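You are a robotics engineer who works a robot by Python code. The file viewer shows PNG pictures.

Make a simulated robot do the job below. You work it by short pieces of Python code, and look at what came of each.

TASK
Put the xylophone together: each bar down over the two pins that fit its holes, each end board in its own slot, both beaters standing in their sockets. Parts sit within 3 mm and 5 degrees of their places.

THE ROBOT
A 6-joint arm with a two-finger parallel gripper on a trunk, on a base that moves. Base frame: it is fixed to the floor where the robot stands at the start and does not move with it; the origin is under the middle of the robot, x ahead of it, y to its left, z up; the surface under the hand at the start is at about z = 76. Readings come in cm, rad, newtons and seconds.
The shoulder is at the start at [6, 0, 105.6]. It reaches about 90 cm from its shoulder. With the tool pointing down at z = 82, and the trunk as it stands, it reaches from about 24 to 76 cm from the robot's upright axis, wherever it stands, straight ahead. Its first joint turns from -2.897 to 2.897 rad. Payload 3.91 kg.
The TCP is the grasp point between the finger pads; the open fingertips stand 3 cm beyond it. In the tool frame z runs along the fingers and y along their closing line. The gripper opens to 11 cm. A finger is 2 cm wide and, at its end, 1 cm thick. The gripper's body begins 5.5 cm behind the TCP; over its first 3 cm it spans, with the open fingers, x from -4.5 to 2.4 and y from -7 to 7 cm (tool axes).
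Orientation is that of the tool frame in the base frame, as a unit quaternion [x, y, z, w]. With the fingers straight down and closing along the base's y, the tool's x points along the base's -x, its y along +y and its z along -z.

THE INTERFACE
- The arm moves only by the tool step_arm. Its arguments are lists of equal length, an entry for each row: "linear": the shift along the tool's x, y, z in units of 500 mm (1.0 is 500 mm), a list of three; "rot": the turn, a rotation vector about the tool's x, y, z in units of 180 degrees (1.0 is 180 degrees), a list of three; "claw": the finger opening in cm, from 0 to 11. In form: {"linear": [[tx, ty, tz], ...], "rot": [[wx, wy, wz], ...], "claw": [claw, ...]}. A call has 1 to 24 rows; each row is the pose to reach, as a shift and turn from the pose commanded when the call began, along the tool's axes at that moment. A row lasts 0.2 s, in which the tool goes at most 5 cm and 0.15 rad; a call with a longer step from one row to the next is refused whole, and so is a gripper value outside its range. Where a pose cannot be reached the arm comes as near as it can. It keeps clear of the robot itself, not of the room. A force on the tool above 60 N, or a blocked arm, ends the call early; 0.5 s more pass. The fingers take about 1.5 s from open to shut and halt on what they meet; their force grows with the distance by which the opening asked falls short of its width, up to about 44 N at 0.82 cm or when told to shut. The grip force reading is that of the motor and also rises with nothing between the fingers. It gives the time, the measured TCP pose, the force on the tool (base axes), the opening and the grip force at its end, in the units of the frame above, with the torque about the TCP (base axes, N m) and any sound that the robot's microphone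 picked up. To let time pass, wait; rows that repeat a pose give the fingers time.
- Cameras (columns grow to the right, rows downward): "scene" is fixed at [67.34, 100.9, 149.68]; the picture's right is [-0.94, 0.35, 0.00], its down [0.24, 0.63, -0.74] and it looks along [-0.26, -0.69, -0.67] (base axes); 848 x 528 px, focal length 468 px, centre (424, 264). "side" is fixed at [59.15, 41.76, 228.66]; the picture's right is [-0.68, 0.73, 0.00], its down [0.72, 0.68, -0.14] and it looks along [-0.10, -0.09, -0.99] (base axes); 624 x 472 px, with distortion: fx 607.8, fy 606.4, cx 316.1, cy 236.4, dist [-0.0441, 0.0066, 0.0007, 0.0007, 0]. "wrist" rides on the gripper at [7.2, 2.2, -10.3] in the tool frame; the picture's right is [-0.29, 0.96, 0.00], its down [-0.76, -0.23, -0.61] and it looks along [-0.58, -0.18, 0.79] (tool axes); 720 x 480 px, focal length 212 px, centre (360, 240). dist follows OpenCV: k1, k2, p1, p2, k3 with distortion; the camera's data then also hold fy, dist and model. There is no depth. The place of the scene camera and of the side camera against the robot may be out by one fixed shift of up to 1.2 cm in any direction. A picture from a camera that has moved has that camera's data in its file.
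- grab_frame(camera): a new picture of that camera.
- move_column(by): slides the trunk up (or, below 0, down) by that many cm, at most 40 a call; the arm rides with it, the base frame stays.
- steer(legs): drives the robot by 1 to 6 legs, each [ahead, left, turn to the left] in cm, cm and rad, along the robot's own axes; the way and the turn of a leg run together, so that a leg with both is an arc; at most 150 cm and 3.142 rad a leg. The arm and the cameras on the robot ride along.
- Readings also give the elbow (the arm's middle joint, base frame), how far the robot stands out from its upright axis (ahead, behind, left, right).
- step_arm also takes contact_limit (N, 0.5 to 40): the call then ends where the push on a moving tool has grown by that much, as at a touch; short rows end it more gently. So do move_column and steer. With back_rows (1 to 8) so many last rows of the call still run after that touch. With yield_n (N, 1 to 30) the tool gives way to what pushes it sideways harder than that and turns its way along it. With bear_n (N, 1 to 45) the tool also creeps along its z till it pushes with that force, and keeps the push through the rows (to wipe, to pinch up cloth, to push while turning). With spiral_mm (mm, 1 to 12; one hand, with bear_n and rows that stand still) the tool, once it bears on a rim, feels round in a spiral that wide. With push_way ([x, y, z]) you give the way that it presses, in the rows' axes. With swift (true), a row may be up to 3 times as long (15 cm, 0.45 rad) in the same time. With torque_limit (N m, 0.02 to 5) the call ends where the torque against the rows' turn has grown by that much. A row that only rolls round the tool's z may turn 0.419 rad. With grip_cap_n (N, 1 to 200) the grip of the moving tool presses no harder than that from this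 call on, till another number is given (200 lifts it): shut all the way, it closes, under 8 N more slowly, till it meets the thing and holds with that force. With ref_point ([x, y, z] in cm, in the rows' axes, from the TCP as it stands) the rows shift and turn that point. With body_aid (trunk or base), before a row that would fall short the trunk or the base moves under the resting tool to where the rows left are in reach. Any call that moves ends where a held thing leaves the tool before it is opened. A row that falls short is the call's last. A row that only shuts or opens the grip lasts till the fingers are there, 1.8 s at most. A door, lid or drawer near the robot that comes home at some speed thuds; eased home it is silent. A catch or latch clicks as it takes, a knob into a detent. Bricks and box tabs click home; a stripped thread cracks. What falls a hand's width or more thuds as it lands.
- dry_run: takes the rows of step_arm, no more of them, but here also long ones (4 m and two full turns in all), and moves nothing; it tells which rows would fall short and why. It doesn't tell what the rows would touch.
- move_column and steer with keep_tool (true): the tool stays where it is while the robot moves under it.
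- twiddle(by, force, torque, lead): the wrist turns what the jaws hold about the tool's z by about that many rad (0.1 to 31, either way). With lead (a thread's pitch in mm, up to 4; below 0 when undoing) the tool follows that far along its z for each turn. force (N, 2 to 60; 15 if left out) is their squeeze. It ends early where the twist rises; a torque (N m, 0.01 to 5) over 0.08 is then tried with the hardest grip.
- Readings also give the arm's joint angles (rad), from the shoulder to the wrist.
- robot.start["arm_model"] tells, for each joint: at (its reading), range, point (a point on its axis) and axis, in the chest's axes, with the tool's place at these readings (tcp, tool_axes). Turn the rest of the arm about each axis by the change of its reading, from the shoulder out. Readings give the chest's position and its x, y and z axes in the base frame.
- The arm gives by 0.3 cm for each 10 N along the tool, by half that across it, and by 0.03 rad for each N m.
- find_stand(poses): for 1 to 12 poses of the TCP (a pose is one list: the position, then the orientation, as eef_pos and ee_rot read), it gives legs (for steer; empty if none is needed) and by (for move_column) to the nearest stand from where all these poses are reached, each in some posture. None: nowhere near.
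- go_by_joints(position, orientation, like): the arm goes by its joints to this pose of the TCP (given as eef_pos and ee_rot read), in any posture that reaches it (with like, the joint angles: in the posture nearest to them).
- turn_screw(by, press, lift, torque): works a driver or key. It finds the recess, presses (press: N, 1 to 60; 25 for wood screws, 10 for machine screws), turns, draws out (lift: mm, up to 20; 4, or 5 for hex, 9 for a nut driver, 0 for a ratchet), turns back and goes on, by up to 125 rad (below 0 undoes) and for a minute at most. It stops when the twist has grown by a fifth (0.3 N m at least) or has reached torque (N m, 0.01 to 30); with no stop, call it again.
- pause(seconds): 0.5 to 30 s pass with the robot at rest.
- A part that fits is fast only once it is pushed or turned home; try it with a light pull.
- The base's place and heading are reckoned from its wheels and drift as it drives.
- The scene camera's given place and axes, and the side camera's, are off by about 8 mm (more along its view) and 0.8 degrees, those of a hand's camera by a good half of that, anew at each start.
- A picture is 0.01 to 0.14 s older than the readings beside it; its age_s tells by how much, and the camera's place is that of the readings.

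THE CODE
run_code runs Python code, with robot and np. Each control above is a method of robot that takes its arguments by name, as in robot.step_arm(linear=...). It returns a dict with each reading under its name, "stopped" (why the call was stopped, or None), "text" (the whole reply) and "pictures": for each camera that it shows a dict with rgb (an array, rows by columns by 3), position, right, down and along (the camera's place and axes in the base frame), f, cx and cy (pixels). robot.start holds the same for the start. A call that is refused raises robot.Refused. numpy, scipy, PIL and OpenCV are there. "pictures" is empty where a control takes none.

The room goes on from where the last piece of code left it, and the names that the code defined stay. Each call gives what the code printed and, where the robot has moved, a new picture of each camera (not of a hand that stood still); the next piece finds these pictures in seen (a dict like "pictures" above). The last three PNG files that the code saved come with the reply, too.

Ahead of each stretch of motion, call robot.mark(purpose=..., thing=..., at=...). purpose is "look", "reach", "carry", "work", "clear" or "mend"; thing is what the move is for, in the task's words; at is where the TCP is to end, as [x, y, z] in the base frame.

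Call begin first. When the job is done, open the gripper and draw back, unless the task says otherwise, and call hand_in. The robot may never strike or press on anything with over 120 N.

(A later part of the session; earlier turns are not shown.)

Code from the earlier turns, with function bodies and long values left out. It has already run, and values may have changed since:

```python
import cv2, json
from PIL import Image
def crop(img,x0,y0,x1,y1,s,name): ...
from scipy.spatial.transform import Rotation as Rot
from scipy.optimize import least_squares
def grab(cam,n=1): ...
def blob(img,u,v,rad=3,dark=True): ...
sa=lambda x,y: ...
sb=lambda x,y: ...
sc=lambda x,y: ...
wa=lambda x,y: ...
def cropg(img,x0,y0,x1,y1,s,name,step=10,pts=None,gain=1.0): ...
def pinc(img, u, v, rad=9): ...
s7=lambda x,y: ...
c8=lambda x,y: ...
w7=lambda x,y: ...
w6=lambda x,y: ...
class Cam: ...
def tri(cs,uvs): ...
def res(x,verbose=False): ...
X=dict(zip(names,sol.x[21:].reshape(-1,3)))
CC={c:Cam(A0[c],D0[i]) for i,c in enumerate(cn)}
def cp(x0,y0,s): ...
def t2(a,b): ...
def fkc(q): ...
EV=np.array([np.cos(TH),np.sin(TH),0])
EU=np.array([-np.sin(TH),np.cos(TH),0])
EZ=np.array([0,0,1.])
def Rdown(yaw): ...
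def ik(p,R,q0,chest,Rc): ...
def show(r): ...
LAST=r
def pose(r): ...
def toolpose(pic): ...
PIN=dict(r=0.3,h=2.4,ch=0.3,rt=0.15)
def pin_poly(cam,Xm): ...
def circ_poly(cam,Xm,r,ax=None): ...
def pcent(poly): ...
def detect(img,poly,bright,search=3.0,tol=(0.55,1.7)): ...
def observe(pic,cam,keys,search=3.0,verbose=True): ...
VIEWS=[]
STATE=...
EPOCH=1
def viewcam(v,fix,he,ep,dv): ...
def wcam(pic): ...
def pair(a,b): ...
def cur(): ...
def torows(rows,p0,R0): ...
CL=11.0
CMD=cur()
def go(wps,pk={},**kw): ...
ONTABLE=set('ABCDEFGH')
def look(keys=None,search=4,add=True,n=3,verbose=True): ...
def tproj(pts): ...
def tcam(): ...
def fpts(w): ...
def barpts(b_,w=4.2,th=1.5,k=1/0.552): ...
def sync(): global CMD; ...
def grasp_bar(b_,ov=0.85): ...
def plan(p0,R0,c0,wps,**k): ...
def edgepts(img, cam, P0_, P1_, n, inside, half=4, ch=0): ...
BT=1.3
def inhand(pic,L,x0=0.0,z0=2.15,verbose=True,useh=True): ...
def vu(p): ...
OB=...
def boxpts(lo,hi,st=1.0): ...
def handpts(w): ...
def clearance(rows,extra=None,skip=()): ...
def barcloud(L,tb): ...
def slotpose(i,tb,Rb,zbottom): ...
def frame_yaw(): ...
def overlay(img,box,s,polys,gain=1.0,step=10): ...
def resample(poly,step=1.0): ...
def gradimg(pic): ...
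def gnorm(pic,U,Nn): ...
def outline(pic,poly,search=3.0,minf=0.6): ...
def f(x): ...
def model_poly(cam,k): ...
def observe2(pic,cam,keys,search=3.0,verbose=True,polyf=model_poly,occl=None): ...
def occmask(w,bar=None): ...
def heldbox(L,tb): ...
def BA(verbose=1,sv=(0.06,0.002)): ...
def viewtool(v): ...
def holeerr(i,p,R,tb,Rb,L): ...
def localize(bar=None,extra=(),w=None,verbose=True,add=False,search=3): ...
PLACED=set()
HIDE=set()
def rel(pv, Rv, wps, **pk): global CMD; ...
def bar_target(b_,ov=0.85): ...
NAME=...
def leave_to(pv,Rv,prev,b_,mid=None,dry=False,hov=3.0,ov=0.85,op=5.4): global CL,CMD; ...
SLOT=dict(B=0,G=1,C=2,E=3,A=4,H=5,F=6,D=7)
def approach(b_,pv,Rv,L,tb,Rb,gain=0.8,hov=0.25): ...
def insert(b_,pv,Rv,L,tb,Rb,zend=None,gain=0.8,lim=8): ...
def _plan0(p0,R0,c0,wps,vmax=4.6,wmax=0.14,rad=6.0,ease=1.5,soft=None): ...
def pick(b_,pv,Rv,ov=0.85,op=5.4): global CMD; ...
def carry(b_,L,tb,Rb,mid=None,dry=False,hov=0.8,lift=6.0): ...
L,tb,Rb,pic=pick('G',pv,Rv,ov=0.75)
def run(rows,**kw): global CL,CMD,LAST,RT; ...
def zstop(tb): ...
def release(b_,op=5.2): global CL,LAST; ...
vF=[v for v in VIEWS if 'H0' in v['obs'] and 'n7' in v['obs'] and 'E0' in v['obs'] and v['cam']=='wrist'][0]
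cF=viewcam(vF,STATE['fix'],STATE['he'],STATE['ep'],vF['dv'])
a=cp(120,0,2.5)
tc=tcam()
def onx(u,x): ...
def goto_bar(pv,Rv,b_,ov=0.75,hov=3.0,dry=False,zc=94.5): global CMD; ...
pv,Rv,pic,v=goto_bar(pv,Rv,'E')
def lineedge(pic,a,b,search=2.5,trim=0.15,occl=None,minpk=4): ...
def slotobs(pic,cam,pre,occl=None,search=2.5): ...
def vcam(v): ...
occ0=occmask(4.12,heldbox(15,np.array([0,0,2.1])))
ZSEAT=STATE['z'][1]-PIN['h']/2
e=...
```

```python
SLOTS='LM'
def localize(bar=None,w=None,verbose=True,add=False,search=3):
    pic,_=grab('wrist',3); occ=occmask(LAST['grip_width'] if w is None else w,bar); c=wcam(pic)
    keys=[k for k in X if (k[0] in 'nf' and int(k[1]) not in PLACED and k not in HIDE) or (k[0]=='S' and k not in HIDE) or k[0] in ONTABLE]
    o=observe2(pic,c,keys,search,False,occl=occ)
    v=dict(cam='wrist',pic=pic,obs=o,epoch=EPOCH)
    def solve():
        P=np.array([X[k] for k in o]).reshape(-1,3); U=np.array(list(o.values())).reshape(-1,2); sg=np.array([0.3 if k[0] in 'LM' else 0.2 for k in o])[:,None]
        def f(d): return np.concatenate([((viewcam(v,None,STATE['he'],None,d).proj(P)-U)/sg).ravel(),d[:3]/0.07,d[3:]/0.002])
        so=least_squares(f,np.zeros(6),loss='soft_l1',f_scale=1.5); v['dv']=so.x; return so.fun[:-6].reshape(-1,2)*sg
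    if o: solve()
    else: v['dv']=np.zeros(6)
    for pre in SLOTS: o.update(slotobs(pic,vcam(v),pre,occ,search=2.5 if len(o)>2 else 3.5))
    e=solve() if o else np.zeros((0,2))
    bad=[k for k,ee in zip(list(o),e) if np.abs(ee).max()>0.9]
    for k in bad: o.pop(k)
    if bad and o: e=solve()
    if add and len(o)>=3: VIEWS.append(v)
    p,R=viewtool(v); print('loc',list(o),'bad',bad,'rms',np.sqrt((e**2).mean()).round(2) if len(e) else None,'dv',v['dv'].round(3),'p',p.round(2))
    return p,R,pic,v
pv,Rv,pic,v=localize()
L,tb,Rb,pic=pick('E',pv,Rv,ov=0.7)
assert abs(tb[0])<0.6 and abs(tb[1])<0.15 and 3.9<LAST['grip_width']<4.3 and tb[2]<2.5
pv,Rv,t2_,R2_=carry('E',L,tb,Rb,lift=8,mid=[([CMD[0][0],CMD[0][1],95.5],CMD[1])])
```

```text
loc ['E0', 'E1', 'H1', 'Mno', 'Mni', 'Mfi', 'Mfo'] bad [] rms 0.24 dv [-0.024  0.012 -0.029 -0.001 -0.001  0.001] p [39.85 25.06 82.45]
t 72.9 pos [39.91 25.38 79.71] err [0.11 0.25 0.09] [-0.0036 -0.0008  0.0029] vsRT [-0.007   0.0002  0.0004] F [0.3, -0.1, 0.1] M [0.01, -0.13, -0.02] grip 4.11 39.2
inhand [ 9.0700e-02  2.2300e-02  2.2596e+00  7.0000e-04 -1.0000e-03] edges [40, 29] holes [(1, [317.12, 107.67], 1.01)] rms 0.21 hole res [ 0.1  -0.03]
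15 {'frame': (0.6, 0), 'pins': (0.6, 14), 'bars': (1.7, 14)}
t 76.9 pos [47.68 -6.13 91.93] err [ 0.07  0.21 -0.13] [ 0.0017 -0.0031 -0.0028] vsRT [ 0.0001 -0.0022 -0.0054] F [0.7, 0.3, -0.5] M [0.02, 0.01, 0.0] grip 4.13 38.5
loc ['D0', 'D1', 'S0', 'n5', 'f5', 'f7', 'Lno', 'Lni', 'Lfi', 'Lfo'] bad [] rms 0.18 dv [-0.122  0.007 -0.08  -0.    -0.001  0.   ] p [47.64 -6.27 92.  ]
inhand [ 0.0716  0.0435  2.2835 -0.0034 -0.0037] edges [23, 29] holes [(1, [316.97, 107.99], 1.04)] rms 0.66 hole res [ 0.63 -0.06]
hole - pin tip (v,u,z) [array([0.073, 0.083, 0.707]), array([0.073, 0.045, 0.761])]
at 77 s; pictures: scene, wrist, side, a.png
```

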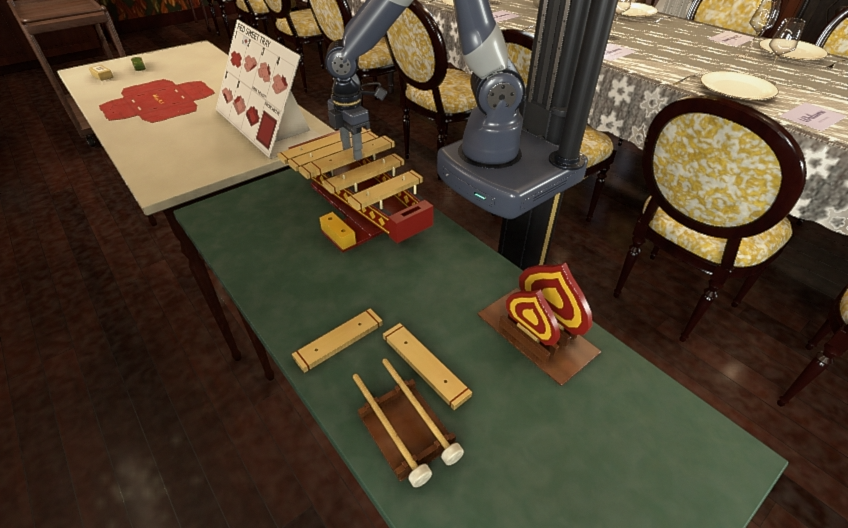

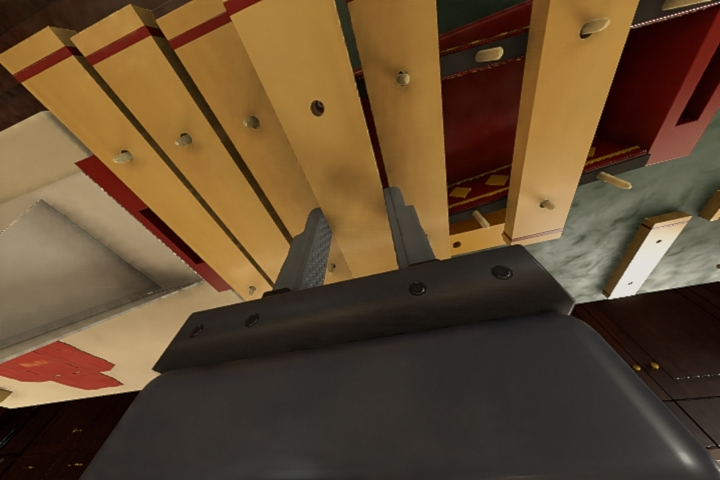

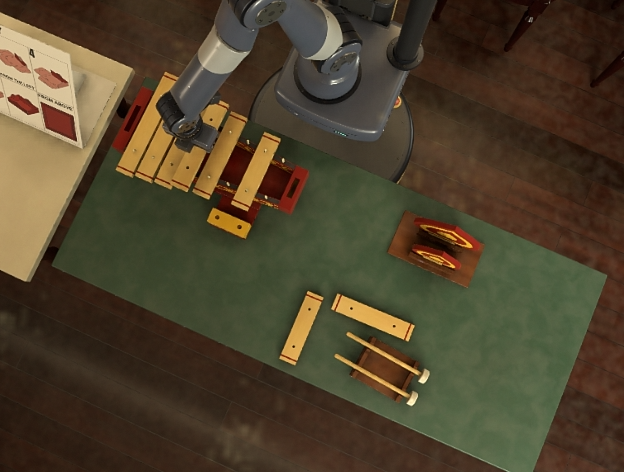

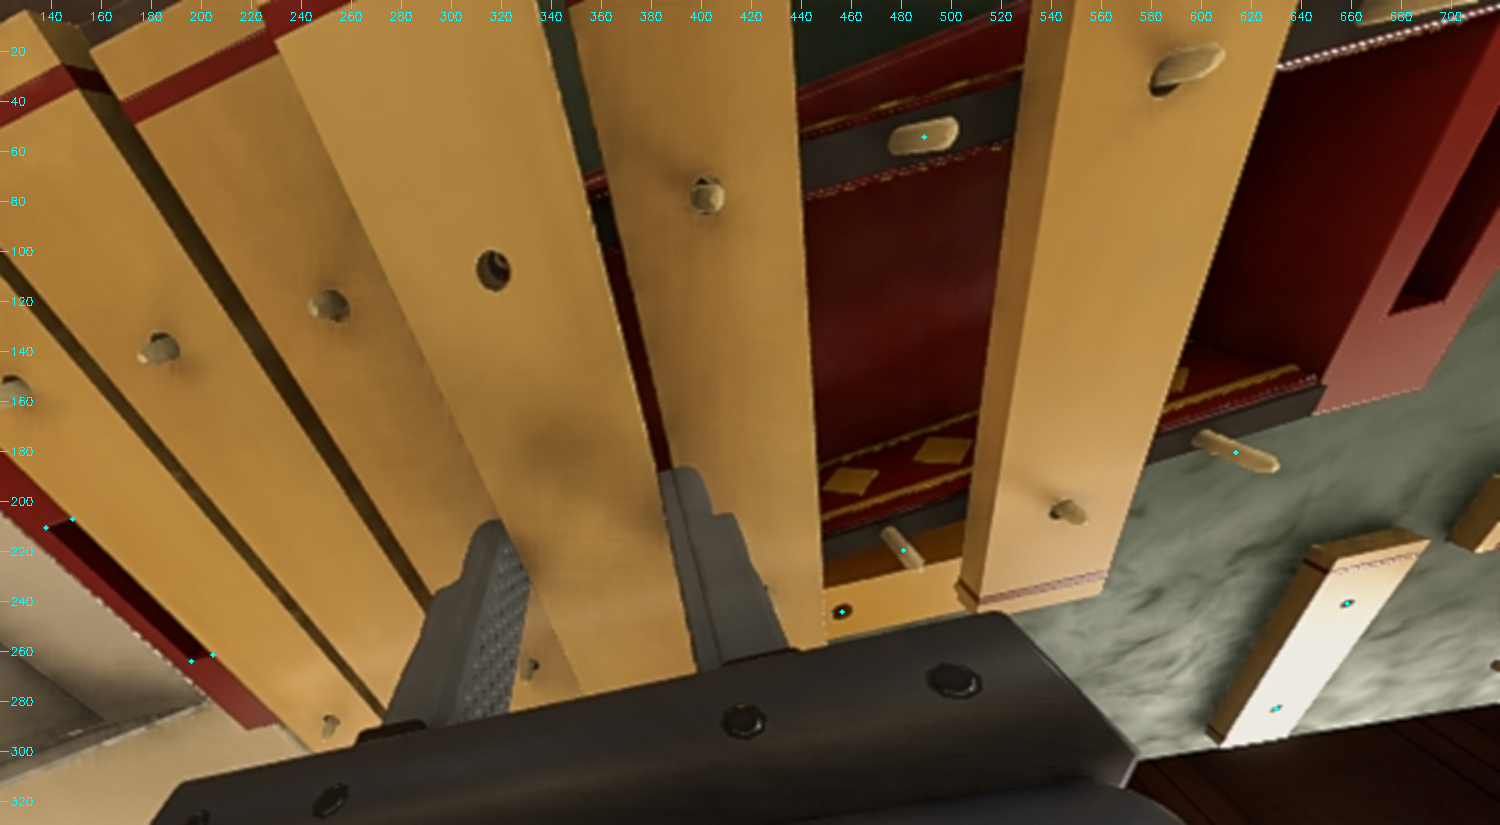

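```python
def finish_bar(b_,pv_,Rv_):
    global pv,Rv,e
    pv,Rv,e=insert(b_,pv_,Rv_,L,tb,Rb,zend=zstop(tb),lim=6)
    ok=(not LAST['stopped']) and max(x[2] for x in e)<-1.0 and np.abs(np.array(e)[:,:2]).max()<0.17 and abs(LAST['ft_force'][2])<5
    print('ok',ok)
    if ok: release(b_)
finish_bar('E',pv,Rv)
```

```text
t 78.6 pos [47.61 -6.39 89.86] err [-0.01 -0.06  0.14] [0.0043 0.0044 0.0043] vsRT [ 0.0039  0.0023 -0.0002] F [0.5, -0.7, 0.2] M [-0.01, 0.01, 0.0] grip 4.13 39.0
loc ['D0', 'D1', 'n5', 'f7'] bad [] rms 0.04 dv [ 0.019  0.002 -0.057  0.     0.    -0.001] p [47.57 -6.37 89.91]
inhand [ 8.340e-02  3.750e-02  2.379e+00 -7.000e-04 -4.400e-03] edges [40, 29] holes [] rms 0.4 hole res []
hole - pin tip (v,u,z) [array([-0.053, -0.031, -1.34 ]), array([-0.053,  0.042, -1.373])] seat at -2.38
ok True
['ft_force: [0.4, 0.1, 0.3]', 'mean force: [-0.2, -0.09, -0.51]', 'gripper_force: 0.1']
inhand [ 0.1442 -0.0069  3.1549 -0.0054 -0.0062] edges [40, 30] holes [] rms 0.32 hole res []
bar top z 86.75 seated 86.62
at 79 s; pictures: scene, wrist, side, a.png
```

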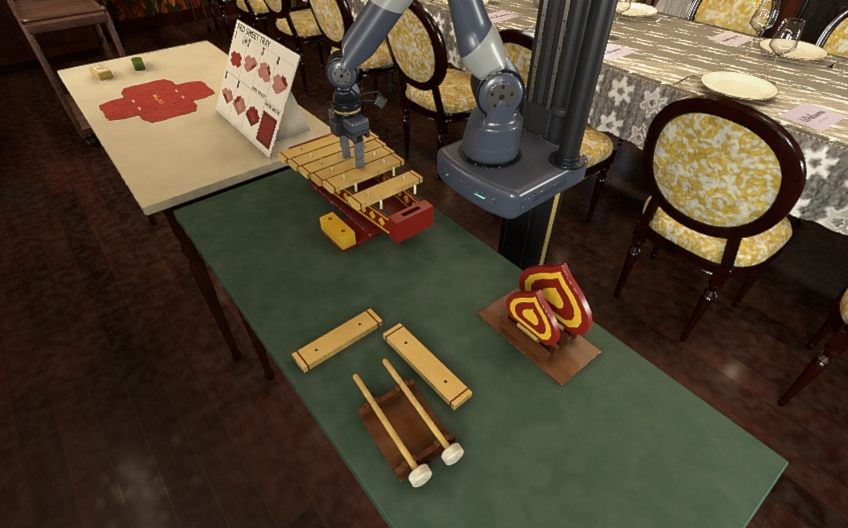

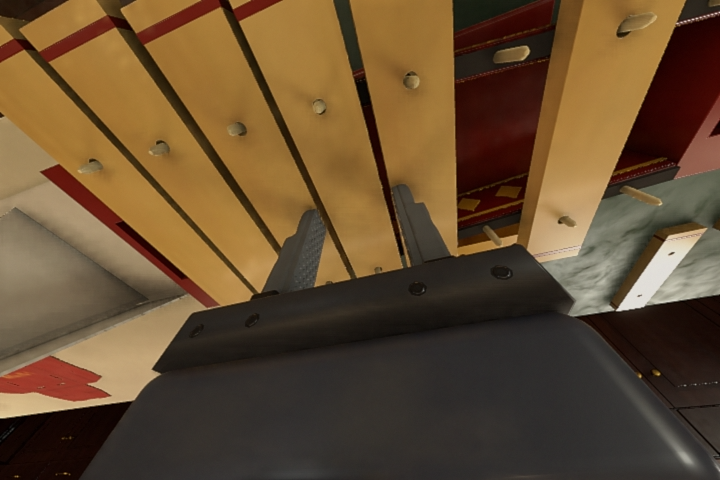

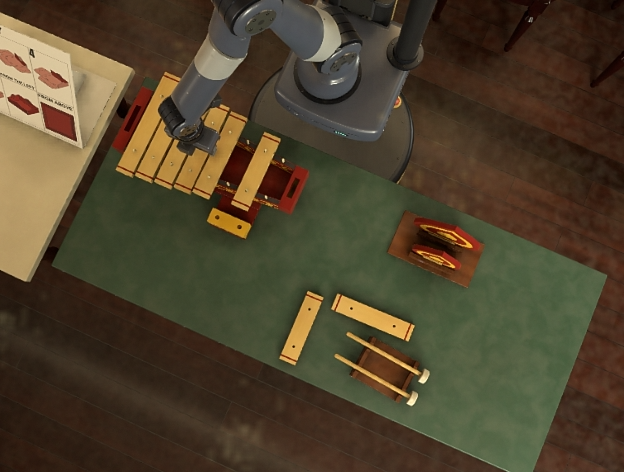

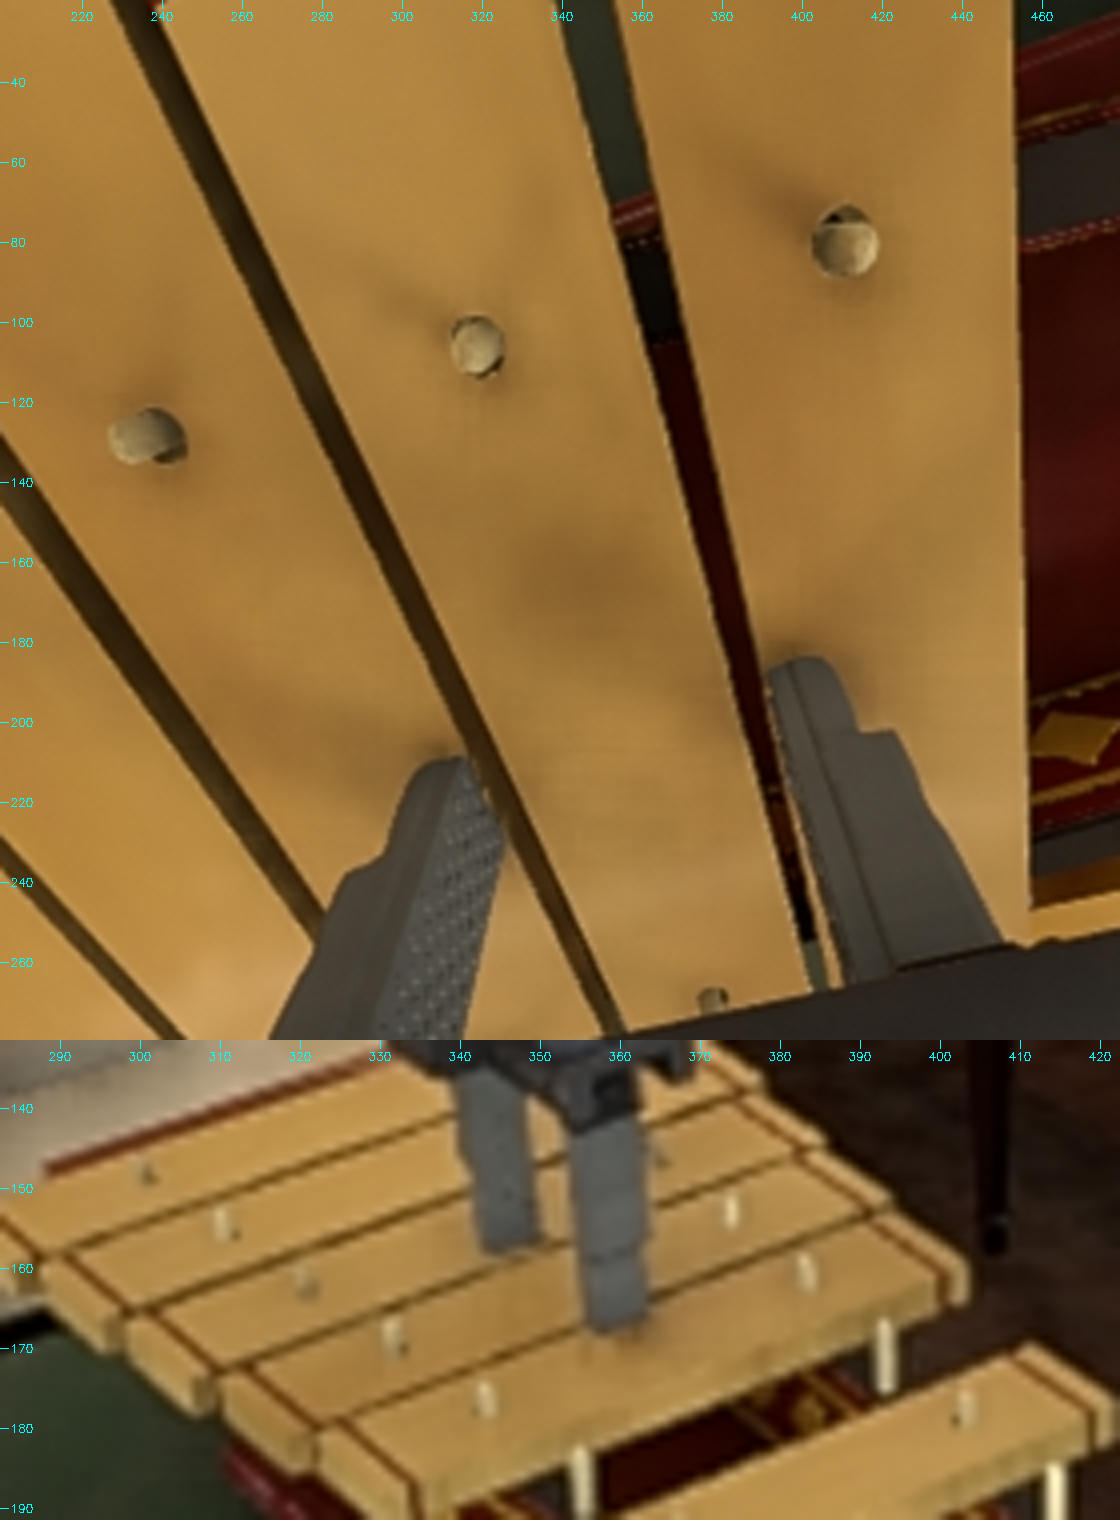

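```python
a=cp(320,320,10); b=cp(340,345,8)
print('stand corners',[vu(CC['side'].onz(a(*q),z)).round(1) for q,z in [((508,155),78),((293,545),76.4),((1000,425),78),((790,835),78)]])
print('tips',vu(t2(a(268,134),b(350,116))[0]),vu(t2(a(148,354),b(116,238))[0]),'H',vu(bar_target('H')[0]))
OB['beaters']=((69.0,28.3,76),(80,52,79.2))
pv,Rv,pic,v=localize()
pv,Rv,pic,v=goto_bar(pv,Rv,'H',ov=0.7); print(vu(bar_target('H',0.7)[0]),vu(pv))
```

```text
stand corners [array([67.5, 34.1, 78. ]), array([78.3, 33.2, 76.4]), array([68.6, 47.6, 78. ]), array([79.6, 46.8, 78. ])]
tips [69.35802974 28.51174163 78.59      ] [75.34914512 27.97719839 78.68      ] H [63.18778233 32.85911188 79.46403219]
loc ['D0', 'D1', 'n5', 'f7'] bad [] rms 0.07 dv [-0.027 -0.024 -0.005 -0.    -0.001 -0.   ] p [47.61 -6.3  89.85]
19 {'pins': (3.0, 4), 'beaters': (1.8, 16)}
t 84.1 pos [49.   51.53 82.5 ] err [-0.09 -0.07 -0.12] [ 0.0025 -0.0019 -0.0038] vsRT [-0.0003  0.0009 -0.0028] F [0.4, -0.3, 0.1] M [-0.04, -0.03, -0.02] grip 5.99 0.1
loc ['H0', 'H1'] bad [] rms 0.03 dv [-0.047  0.059  0.019 -0.001 -0.    -0.001] p [49.05 51.59 82.52]
[63.18778233 32.85911188 79.61403219] [63.14317856 32.86977998 82.52405654]
at 84 s; pictures: scene, wrist, side
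```

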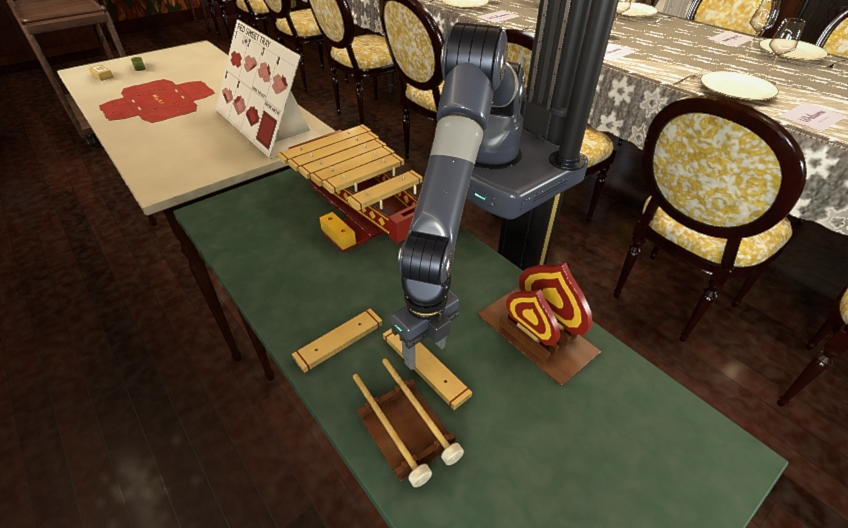

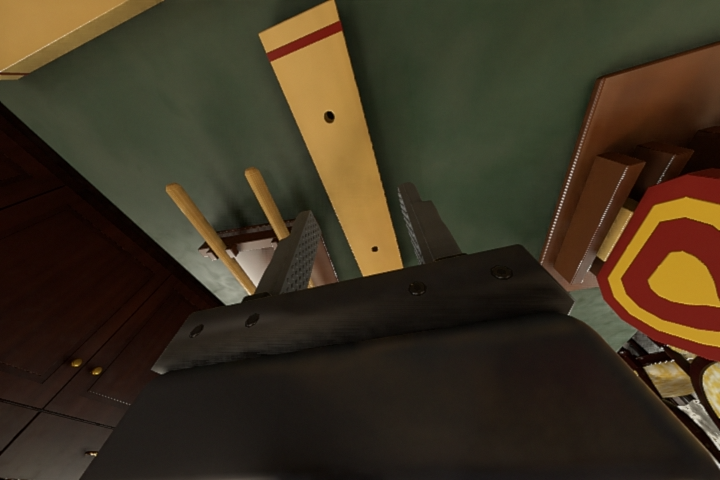

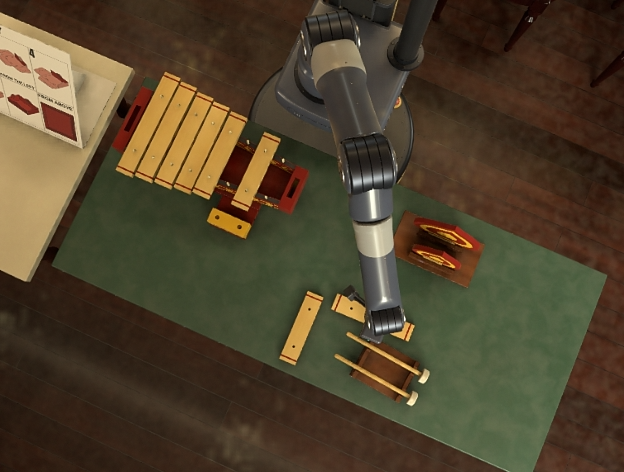

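```python
def pick(b_,pv,Rv,ov=0.85,op=5.4,dx=0.0):
    global CMD
    pg,Rg=bar_target(b_,ov); pc=pg.copy(); pc[:2]=pv[:2]+0.7*(pg-pv)[:2]; pc=pc+Rg[:,0]*dx
    rows=rel(pv,Rv,[((pc+pv)/2+Rg[:,0]*dx*0.4,Rg,op),(pc,Rg,op)],vmax=1.6,ease=1)
    rows+=[(pc,Rg,3.2)]
    r=run(rows); ONTABLE.discard(b_)
    L=pair(f'n{SLOT[b_]}',f'f{SLOT[b_]}')[2]; pic,_=grab('wrist',3)
    tb,Rb=inhand(pic,L,x0=-dx,z0=2.95-ov)
    return L,tb,Rb,pic
L,tb,Rb,pic=pick('H',pv,Rv,ov=0.72,op=5.0,dx=0.6)
assert abs(tb[0]+0.6)<0.6 and abs(tb[1])<0.15 and 3.9<LAST['grip_width']<4.3 and tb[2]<2.5
pv,Rv,t2_,R2_=carry('H',L,tb,Rb,lift=7)
```

```text
t 85.6 pos [49.44 50.94 79.53] err [ 0.15 -0.09 -0.06] [-0.0024  0.0005  0.0056] vsRT [-0.0019  0.0006  0.004 ] F [0.0, -0.1, 0.8] M [-0.12, -0.06, -0.03] grip 4.09 39.7
inhand [-6.8580e-01  1.5100e-02  2.1289e+00 -1.5000e-02 -6.0000e-04] edges [40, 30] holes [(1, [328.23, 139.05], 1.02)] rms 0.36 hole res [ 0.16 -0.04]
18 {'frame': (3.3, 17), 'pins': (0.5, 17), 'bars': (1.5, 17), 'beaters': (2.1, 0)}
t 90.3 pos [43.89  2.59 91.92] err [ 0.12  0.09 -0.02] [-0.0009  0.002  -0.0002] vsRT [-0.001   0.0011 -0.0028] F [-0.9, 0.7, -1.0] M [-0.04, -0.01, -0.01] grip 4.09 39.0
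loc ['D0', 'n7', 'f7', 'Mno', 'Mni', 'Mfi', 'Mfo'] bad [] rms 0.04 dv [-0.032  0.004 -0.087 -0.     0.     0.001] p [43.84  2.56 91.99]
inhand [-6.8160e-01  3.8800e-02  2.1578e+00 -5.1000e-03  1.1000e-03] edges [18, 30] holes [(1, [328.26, 138.89], 1.0)] rms 0.68 hole res [ 0.62 -0.06]
hole - pin tip (v,u,z) [array([0.077, 0.034, 0.862]), array([0.077, 0.029, 0.842])]
at 90 s; pictures: scene, wrist, side, a.png
```

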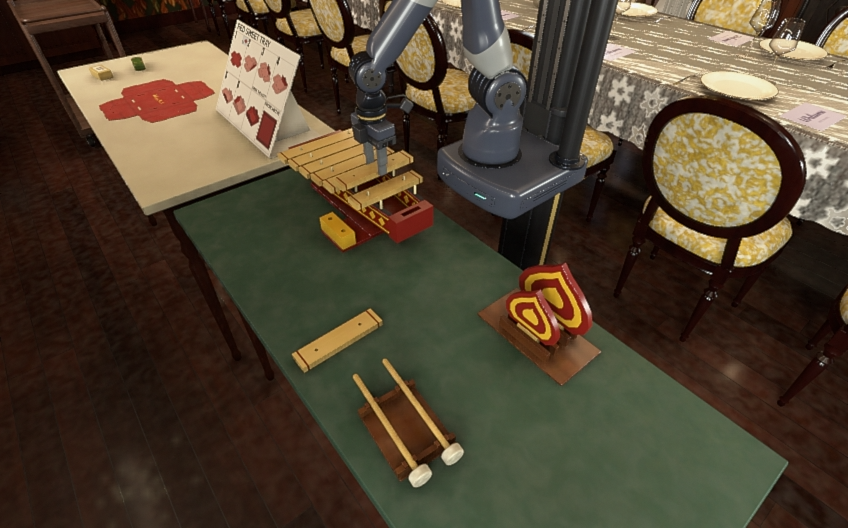

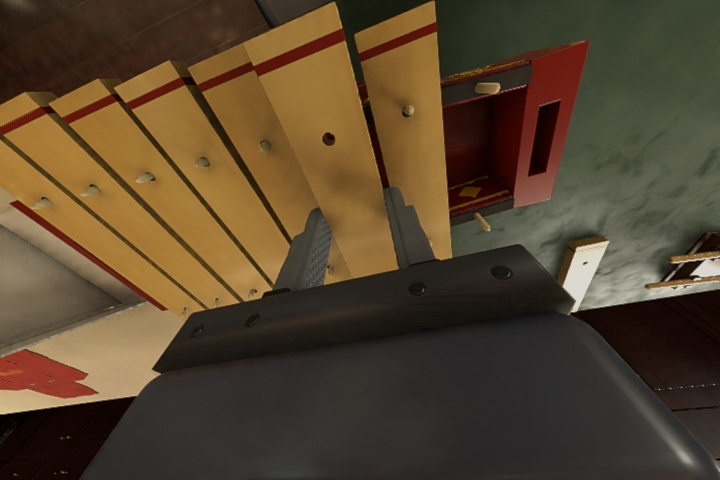

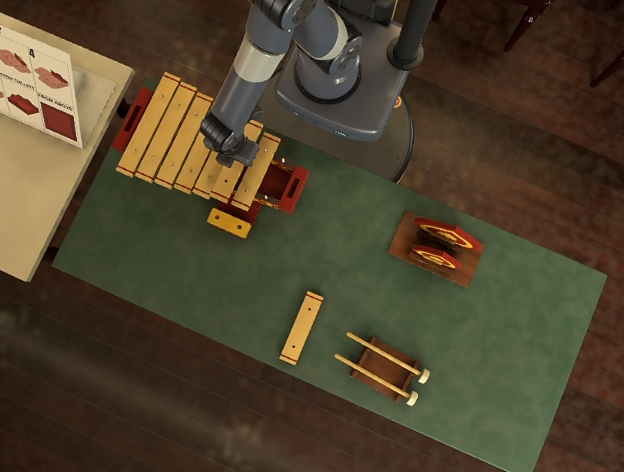

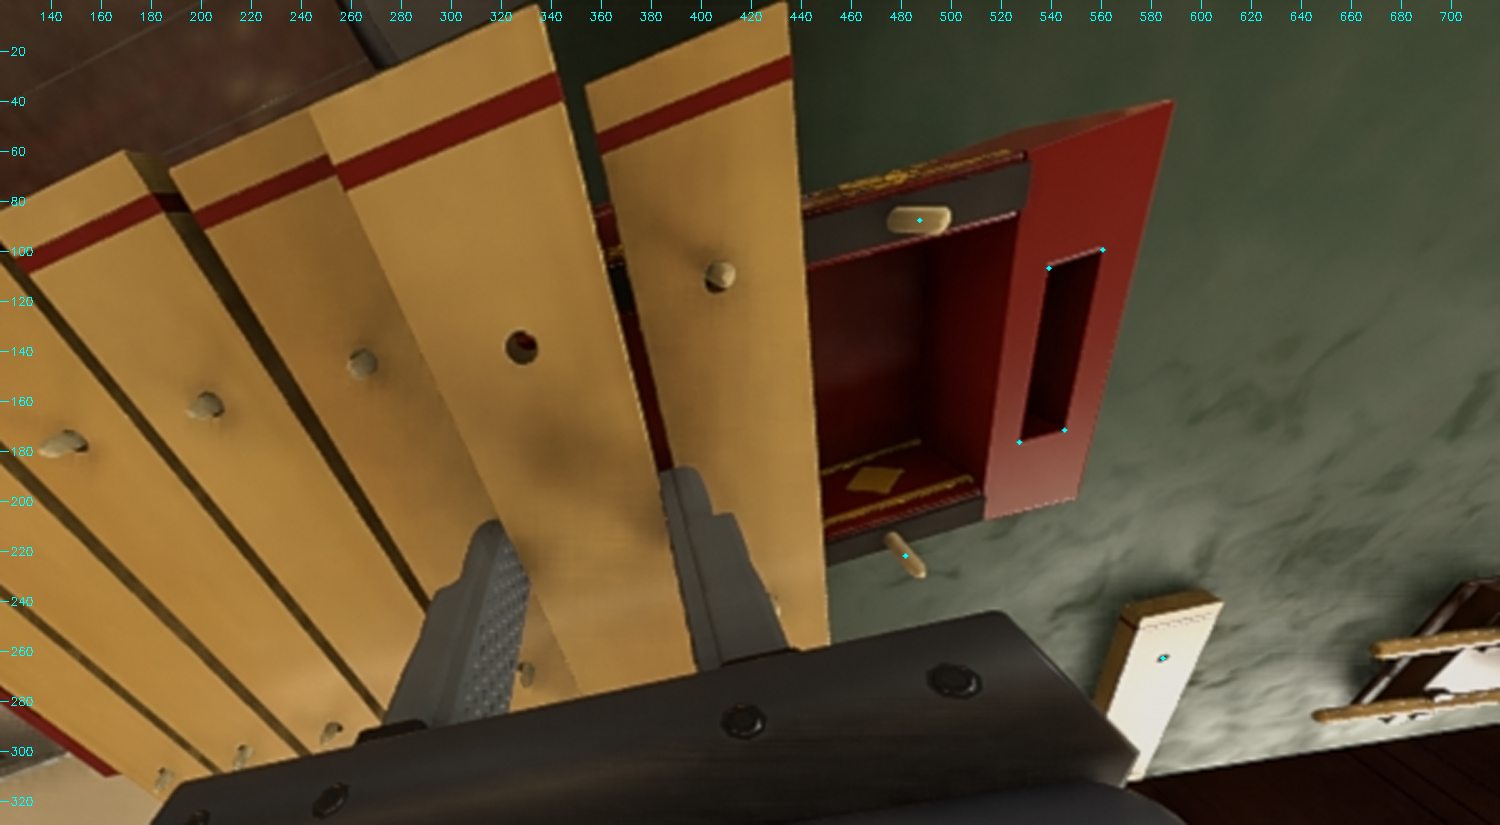

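```python
Rb=Rot.from_rotvec([0,-0.005,0]).as_matrix(); tb=np.array([-0.68,0.02,2.16]); print(holeerr(5,pv,Rv,tb,Rb,L))
finish_bar('H',pv,Rv)
```

```text
[array([0.058, 0.042, 0.887]), array([0.057, 0.031, 0.754])]
t 91.8 pos [44.02  2.45 89.74] err [ 0.24 -0.05  0.02] [ 0.002   0.0029 -0.0023] vsRT [ 0.002   0.0037 -0.005 ] F [-0.8, 0.0, -0.5] M [0.0, 0.04, -0.04] grip 4.09 39.6
loc ['D0', 'Mno', 'Mni', 'Mfi', 'Mfo'] bad [] rms 0.12 dv [ 0.04  -0.134 -0.063  0.     0.001  0.   ] p [43.87  2.49 89.71]
inhand [-6.7890e-01  3.5300e-02  2.1486e+00 -9.0000e-04  2.0000e-04] edges [40, 30] holes [] rms 0.32 hole res []
hole - pin tip (v,u,z) [array([ 0.094, -0.016, -1.442]), array([ 0.094, -0.034, -1.466])] seat at -2.38
ok True
['ft_force: [1.0, 0.1, 0.6]', 'mean force: [-0.25, 0.16, 0.18]', 'gripper_force: 0.1']
inhand [-6.6860e-01  9.5600e-02  3.0869e+00 -1.6000e-03 -5.6000e-03] edges [40, 30] holes [] rms 0.34 hole res []
bar top z 86.62 seated 86.62
at 92 s; pictures: scene, wrist, side, a.png
```

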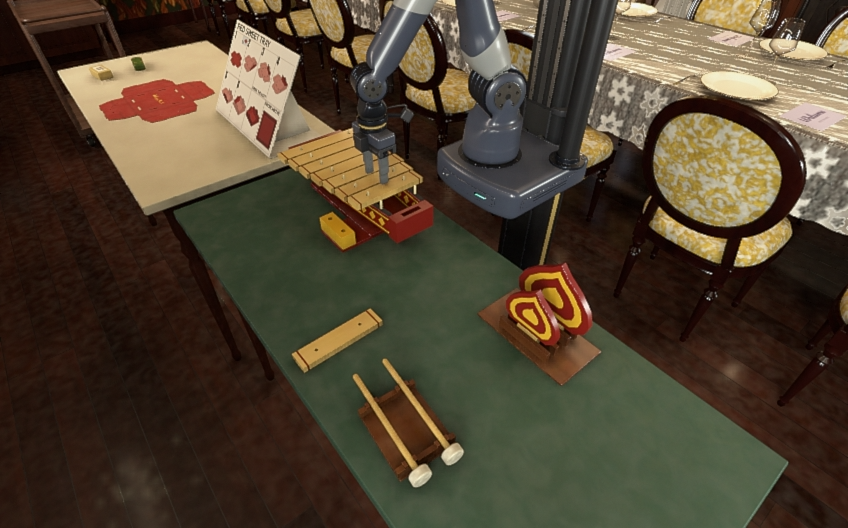

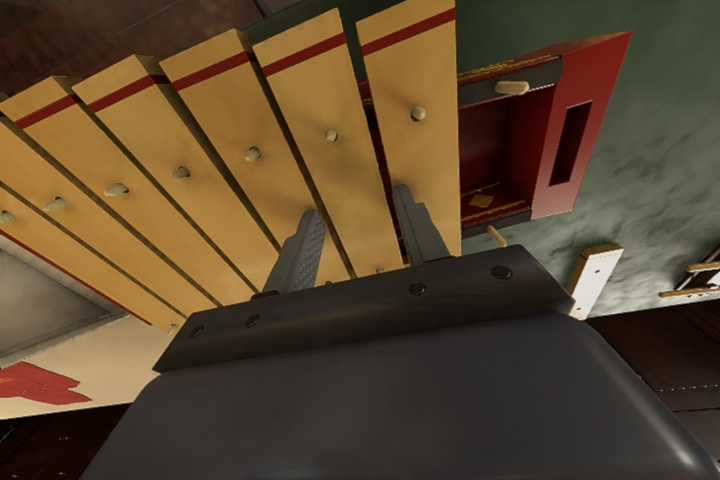

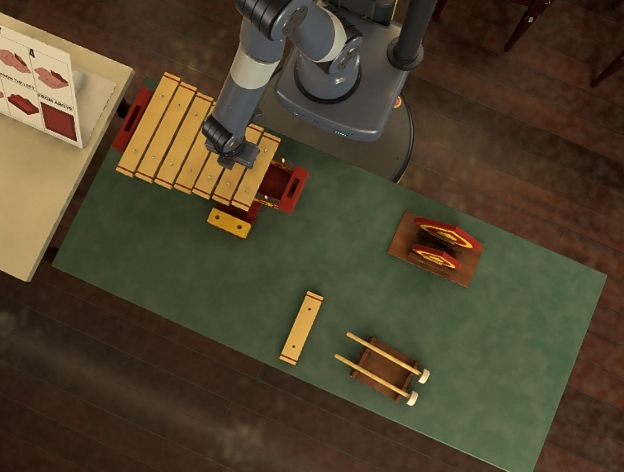

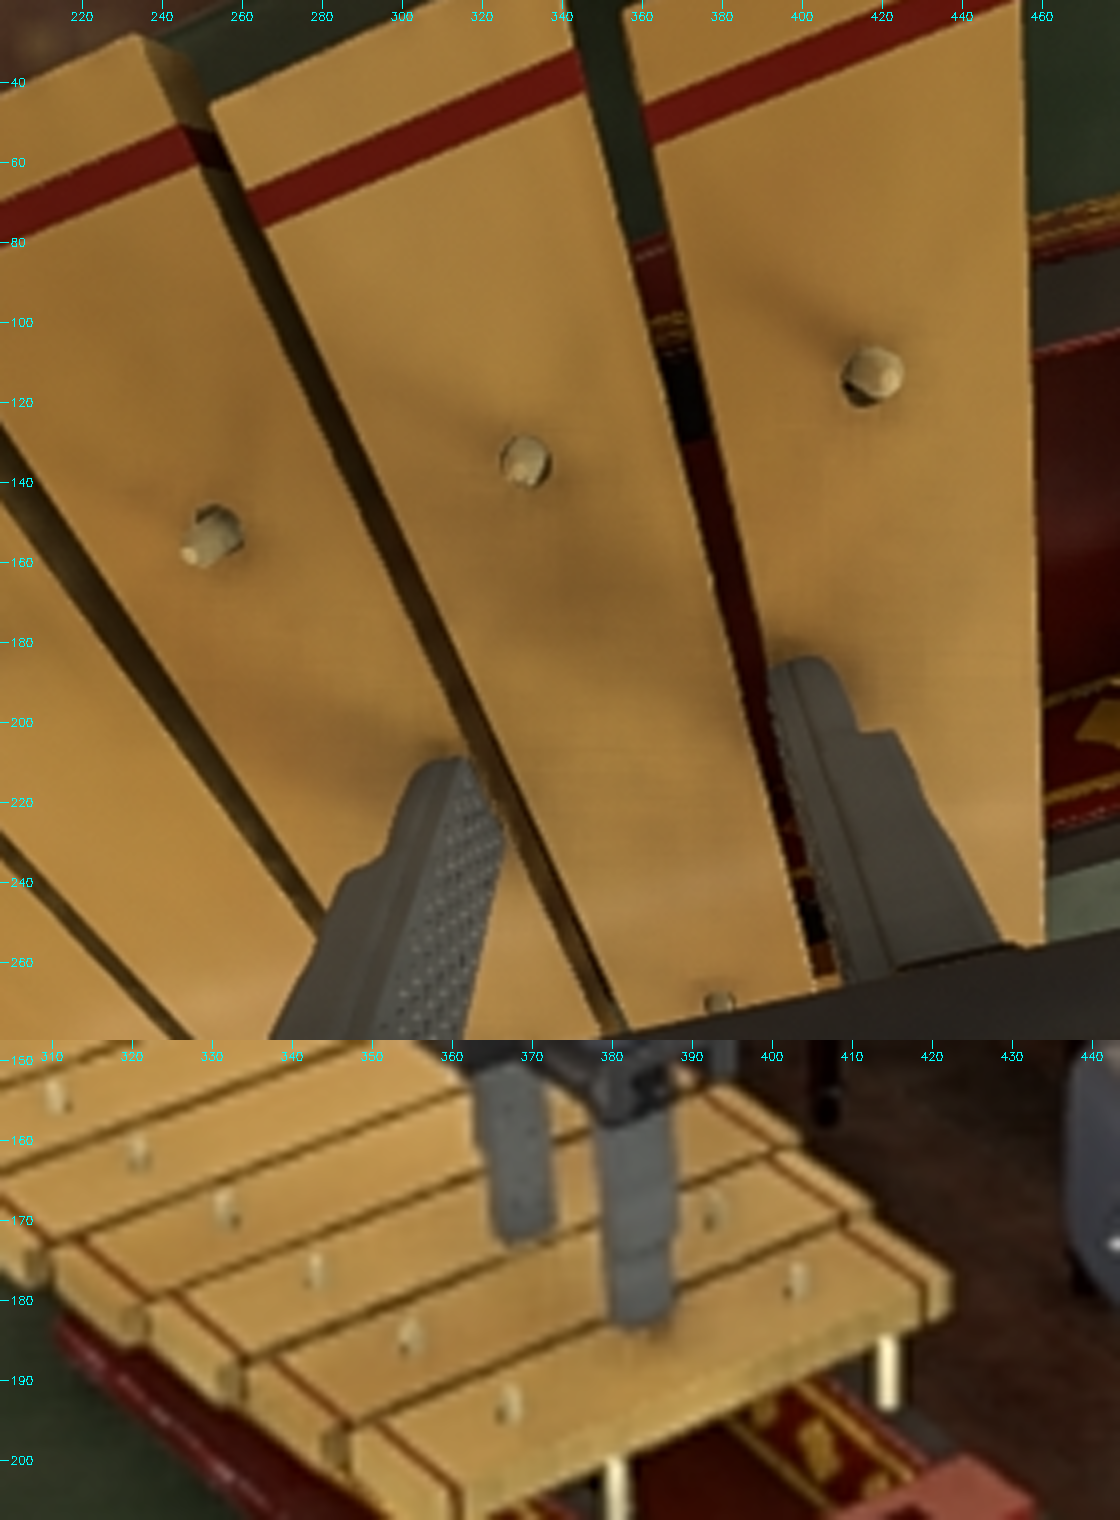

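```python
def uvz(v_,u_,z_): return v_*EV+u_*EU+z_*EZ
zs=STATE['z'][2]
SEG={'Mout':(uvz(37.45,4.13,zs),uvz(48.2,4.15,zs)),'Mnear':(uvz(37.45,1.2,zs),uvz(37.45,4.13,zs)),'Mfar':(uvz(48.2,1.2,zs),uvz(48.2,4.13,zs))}
for i,v in enumerate(VIEWS):
    if v['cam']!='wrist' or 'Mno' not in v['obs'] or i<4: continue
    c=vcam(v); out=[]
    for k,(A_,B_) in SEG.items():
        e=lineedge(v['pic'],c.proj(A_),c.proj(B_),2.5,0.12,occ0)
        if e is None: continue
        q=vu(np.array([c.onz(u,zs) for u in e])); j=1 if k=='Mout' else 0
        out.append((k,q[:5,j].mean().round(3),q[-5:,j].mean().round(3),q[:,j].std().round(3)))
    print(i,out)
pv,Rv,pic,v=localize()
pv,Rv,pic,v=goto_bar(pv,Rv,'D',ov=0.7); print(vu(bar_target('D',0.7)[0]),vu(pv))
```

```text
12 [('Mout', np.float64(4.143), np.float64(4.163), np.float64(0.009)), ('Mfar', np.float64(48.154), np.float64(48.161), np.float64(0.031))]
14 [('Mnear', np.float64(37.456), np.float64(37.382), np.float64(0.043)), ('Mfar', np.float64(48.185), np.float64(48.246), np.float64(0.027))]
15 [('Mout', np.float64(4.187), np.float64(4.184), np.float64(0.005)), ('Mnear', np.float64(37.462), np.float64(37.372), np.float64(0.046)), ('Mfar', np.float64(48.187), np.float64(48.243), np.float64(0.023))]
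21 [('Mout', np.float64(4.146), np.float64(4.166), np.float64(0.015)), ('Mnear', np.float64(37.433), np.float64(37.351), np.float64(0.056)), ('Mfar', np.float64(48.234), np.float64(48.257), np.float64(0.011))]
loc ['D0', 'Mno', 'Mni', 'Mfi', 'Mfo'] bad [] rms 0.14 dv [ 0.117 -0.09  -0.021  0.002 -0.001 -0.001] p [43.87  2.4  89.73]
16 {'pins': (3.1, 2), 'bars': (3.9, 4)}
t 96.3 pos [62.7  40.69 82.43] err [-0.18  0.18 -0.18] [ 0.0025 -0.0041  0.0006] vsRT [ 0.0046 -0.0005 -0.0024] F [0.1, 0.2, 0.0] M [0.0, 0.0, 0.02] grip 6.02 0.0
loc ['D0', 'D1'] bad [] rms 0.07 dv [ 0.007 -0.07  -0.044  0.001 -0.001  0.001] p [62.61 40.68 82.42]
[72.63036681 17.89340921 79.61615879] [72.43211815 18.14439486 82.41967428]
at 96 s; pictures: scene, wrist, side
```

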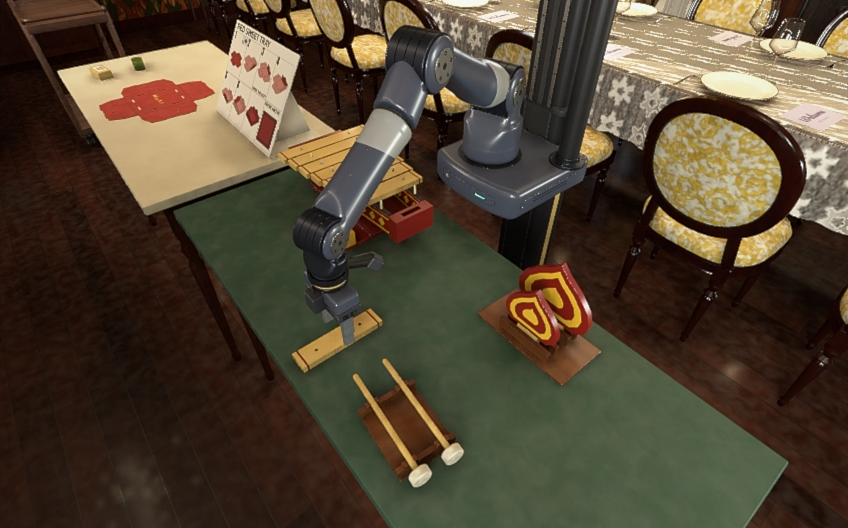

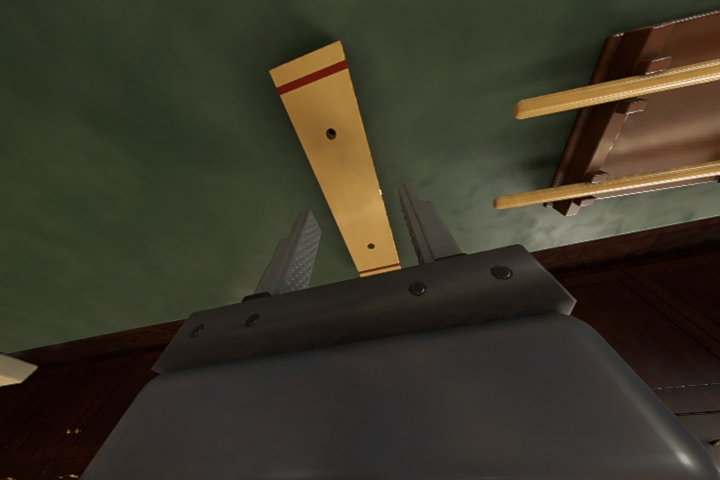

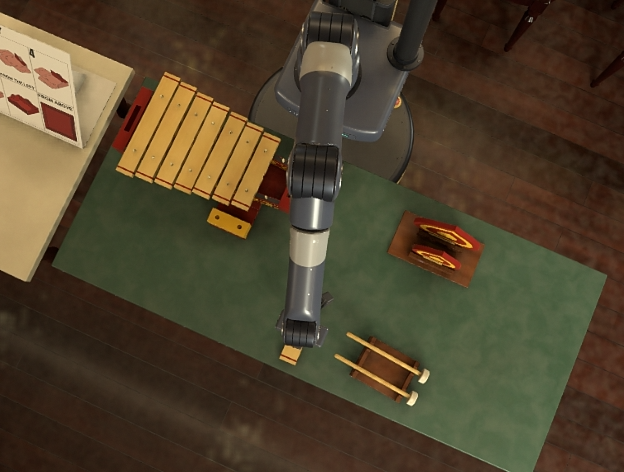

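```python
vD=v
L,tb,Rb,pic=pick('D',pv,Rv,ov=0.7,op=5.4,dx=-0.5)
assert abs(tb[0]-0.5)<0.6 and abs(tb[1])<0.15 and 3.9<LAST['grip_width']<4.3 and tb[2]<2.5
pv,Rv,t2_,R2_=carry('D',L,tb,Rb,lift=7)
```

```text
t 97.8 pos [63.35 40.83 79.72] err [0.08 0.1  0.1 ] [-0.0017 -0.0035  0.0064] vsRT [ 0.0019 -0.0033  0.0035] F [0.0, 0.0, 0.5] M [-0.03, -0.06, -0.03] grip 4.1 39.5
inhand [4.6560e-01 1.6300e-02 2.4895e+00 3.3000e-03 2.0000e-03] edges [40, 30] holes [(1, [326.0, 129.5], 1.03), (-1, [372.8, 259.47], 0.97)] rms 0.32 hole res [ 0.15 -0.07  0.12  0.03]
15 {'frame': (3.4, 14), 'pins': (0.6, 14), 'bars': (1.7, 14)}
t 101.1 pos [41.6  11.77 92.55] err [-0.1  -0.17  0.26] [-0.005  -0.002   0.0057] vsRT [-0.0018 -0.001   0.0019] F [0.2, -0.5, -1.0] M [-0.01, 0.01, 0.02] grip 4.1 39.0
loc [] bad [] rms None dv [0. 0. 0. 0. 0. 0.] p [41.6  11.77 92.55]
inhand [4.5780e-01 3.3300e-02 2.4948e+00 3.3000e-03 2.4000e-03] edges [10, 30] holes [(1, [325.92, 129.53], 1.02), (-1, [372.76, 259.49], 0.97)] rms 0.82 hole res [ 0.63 -0.08  0.36 -0.01]
hole - pin tip (v,u,z) [array([-0.15 , -0.184,  1.055]), array([-0.151, -0.127,  1.058])]
at 101 s; pictures: scene, wrist, side, a.png
```

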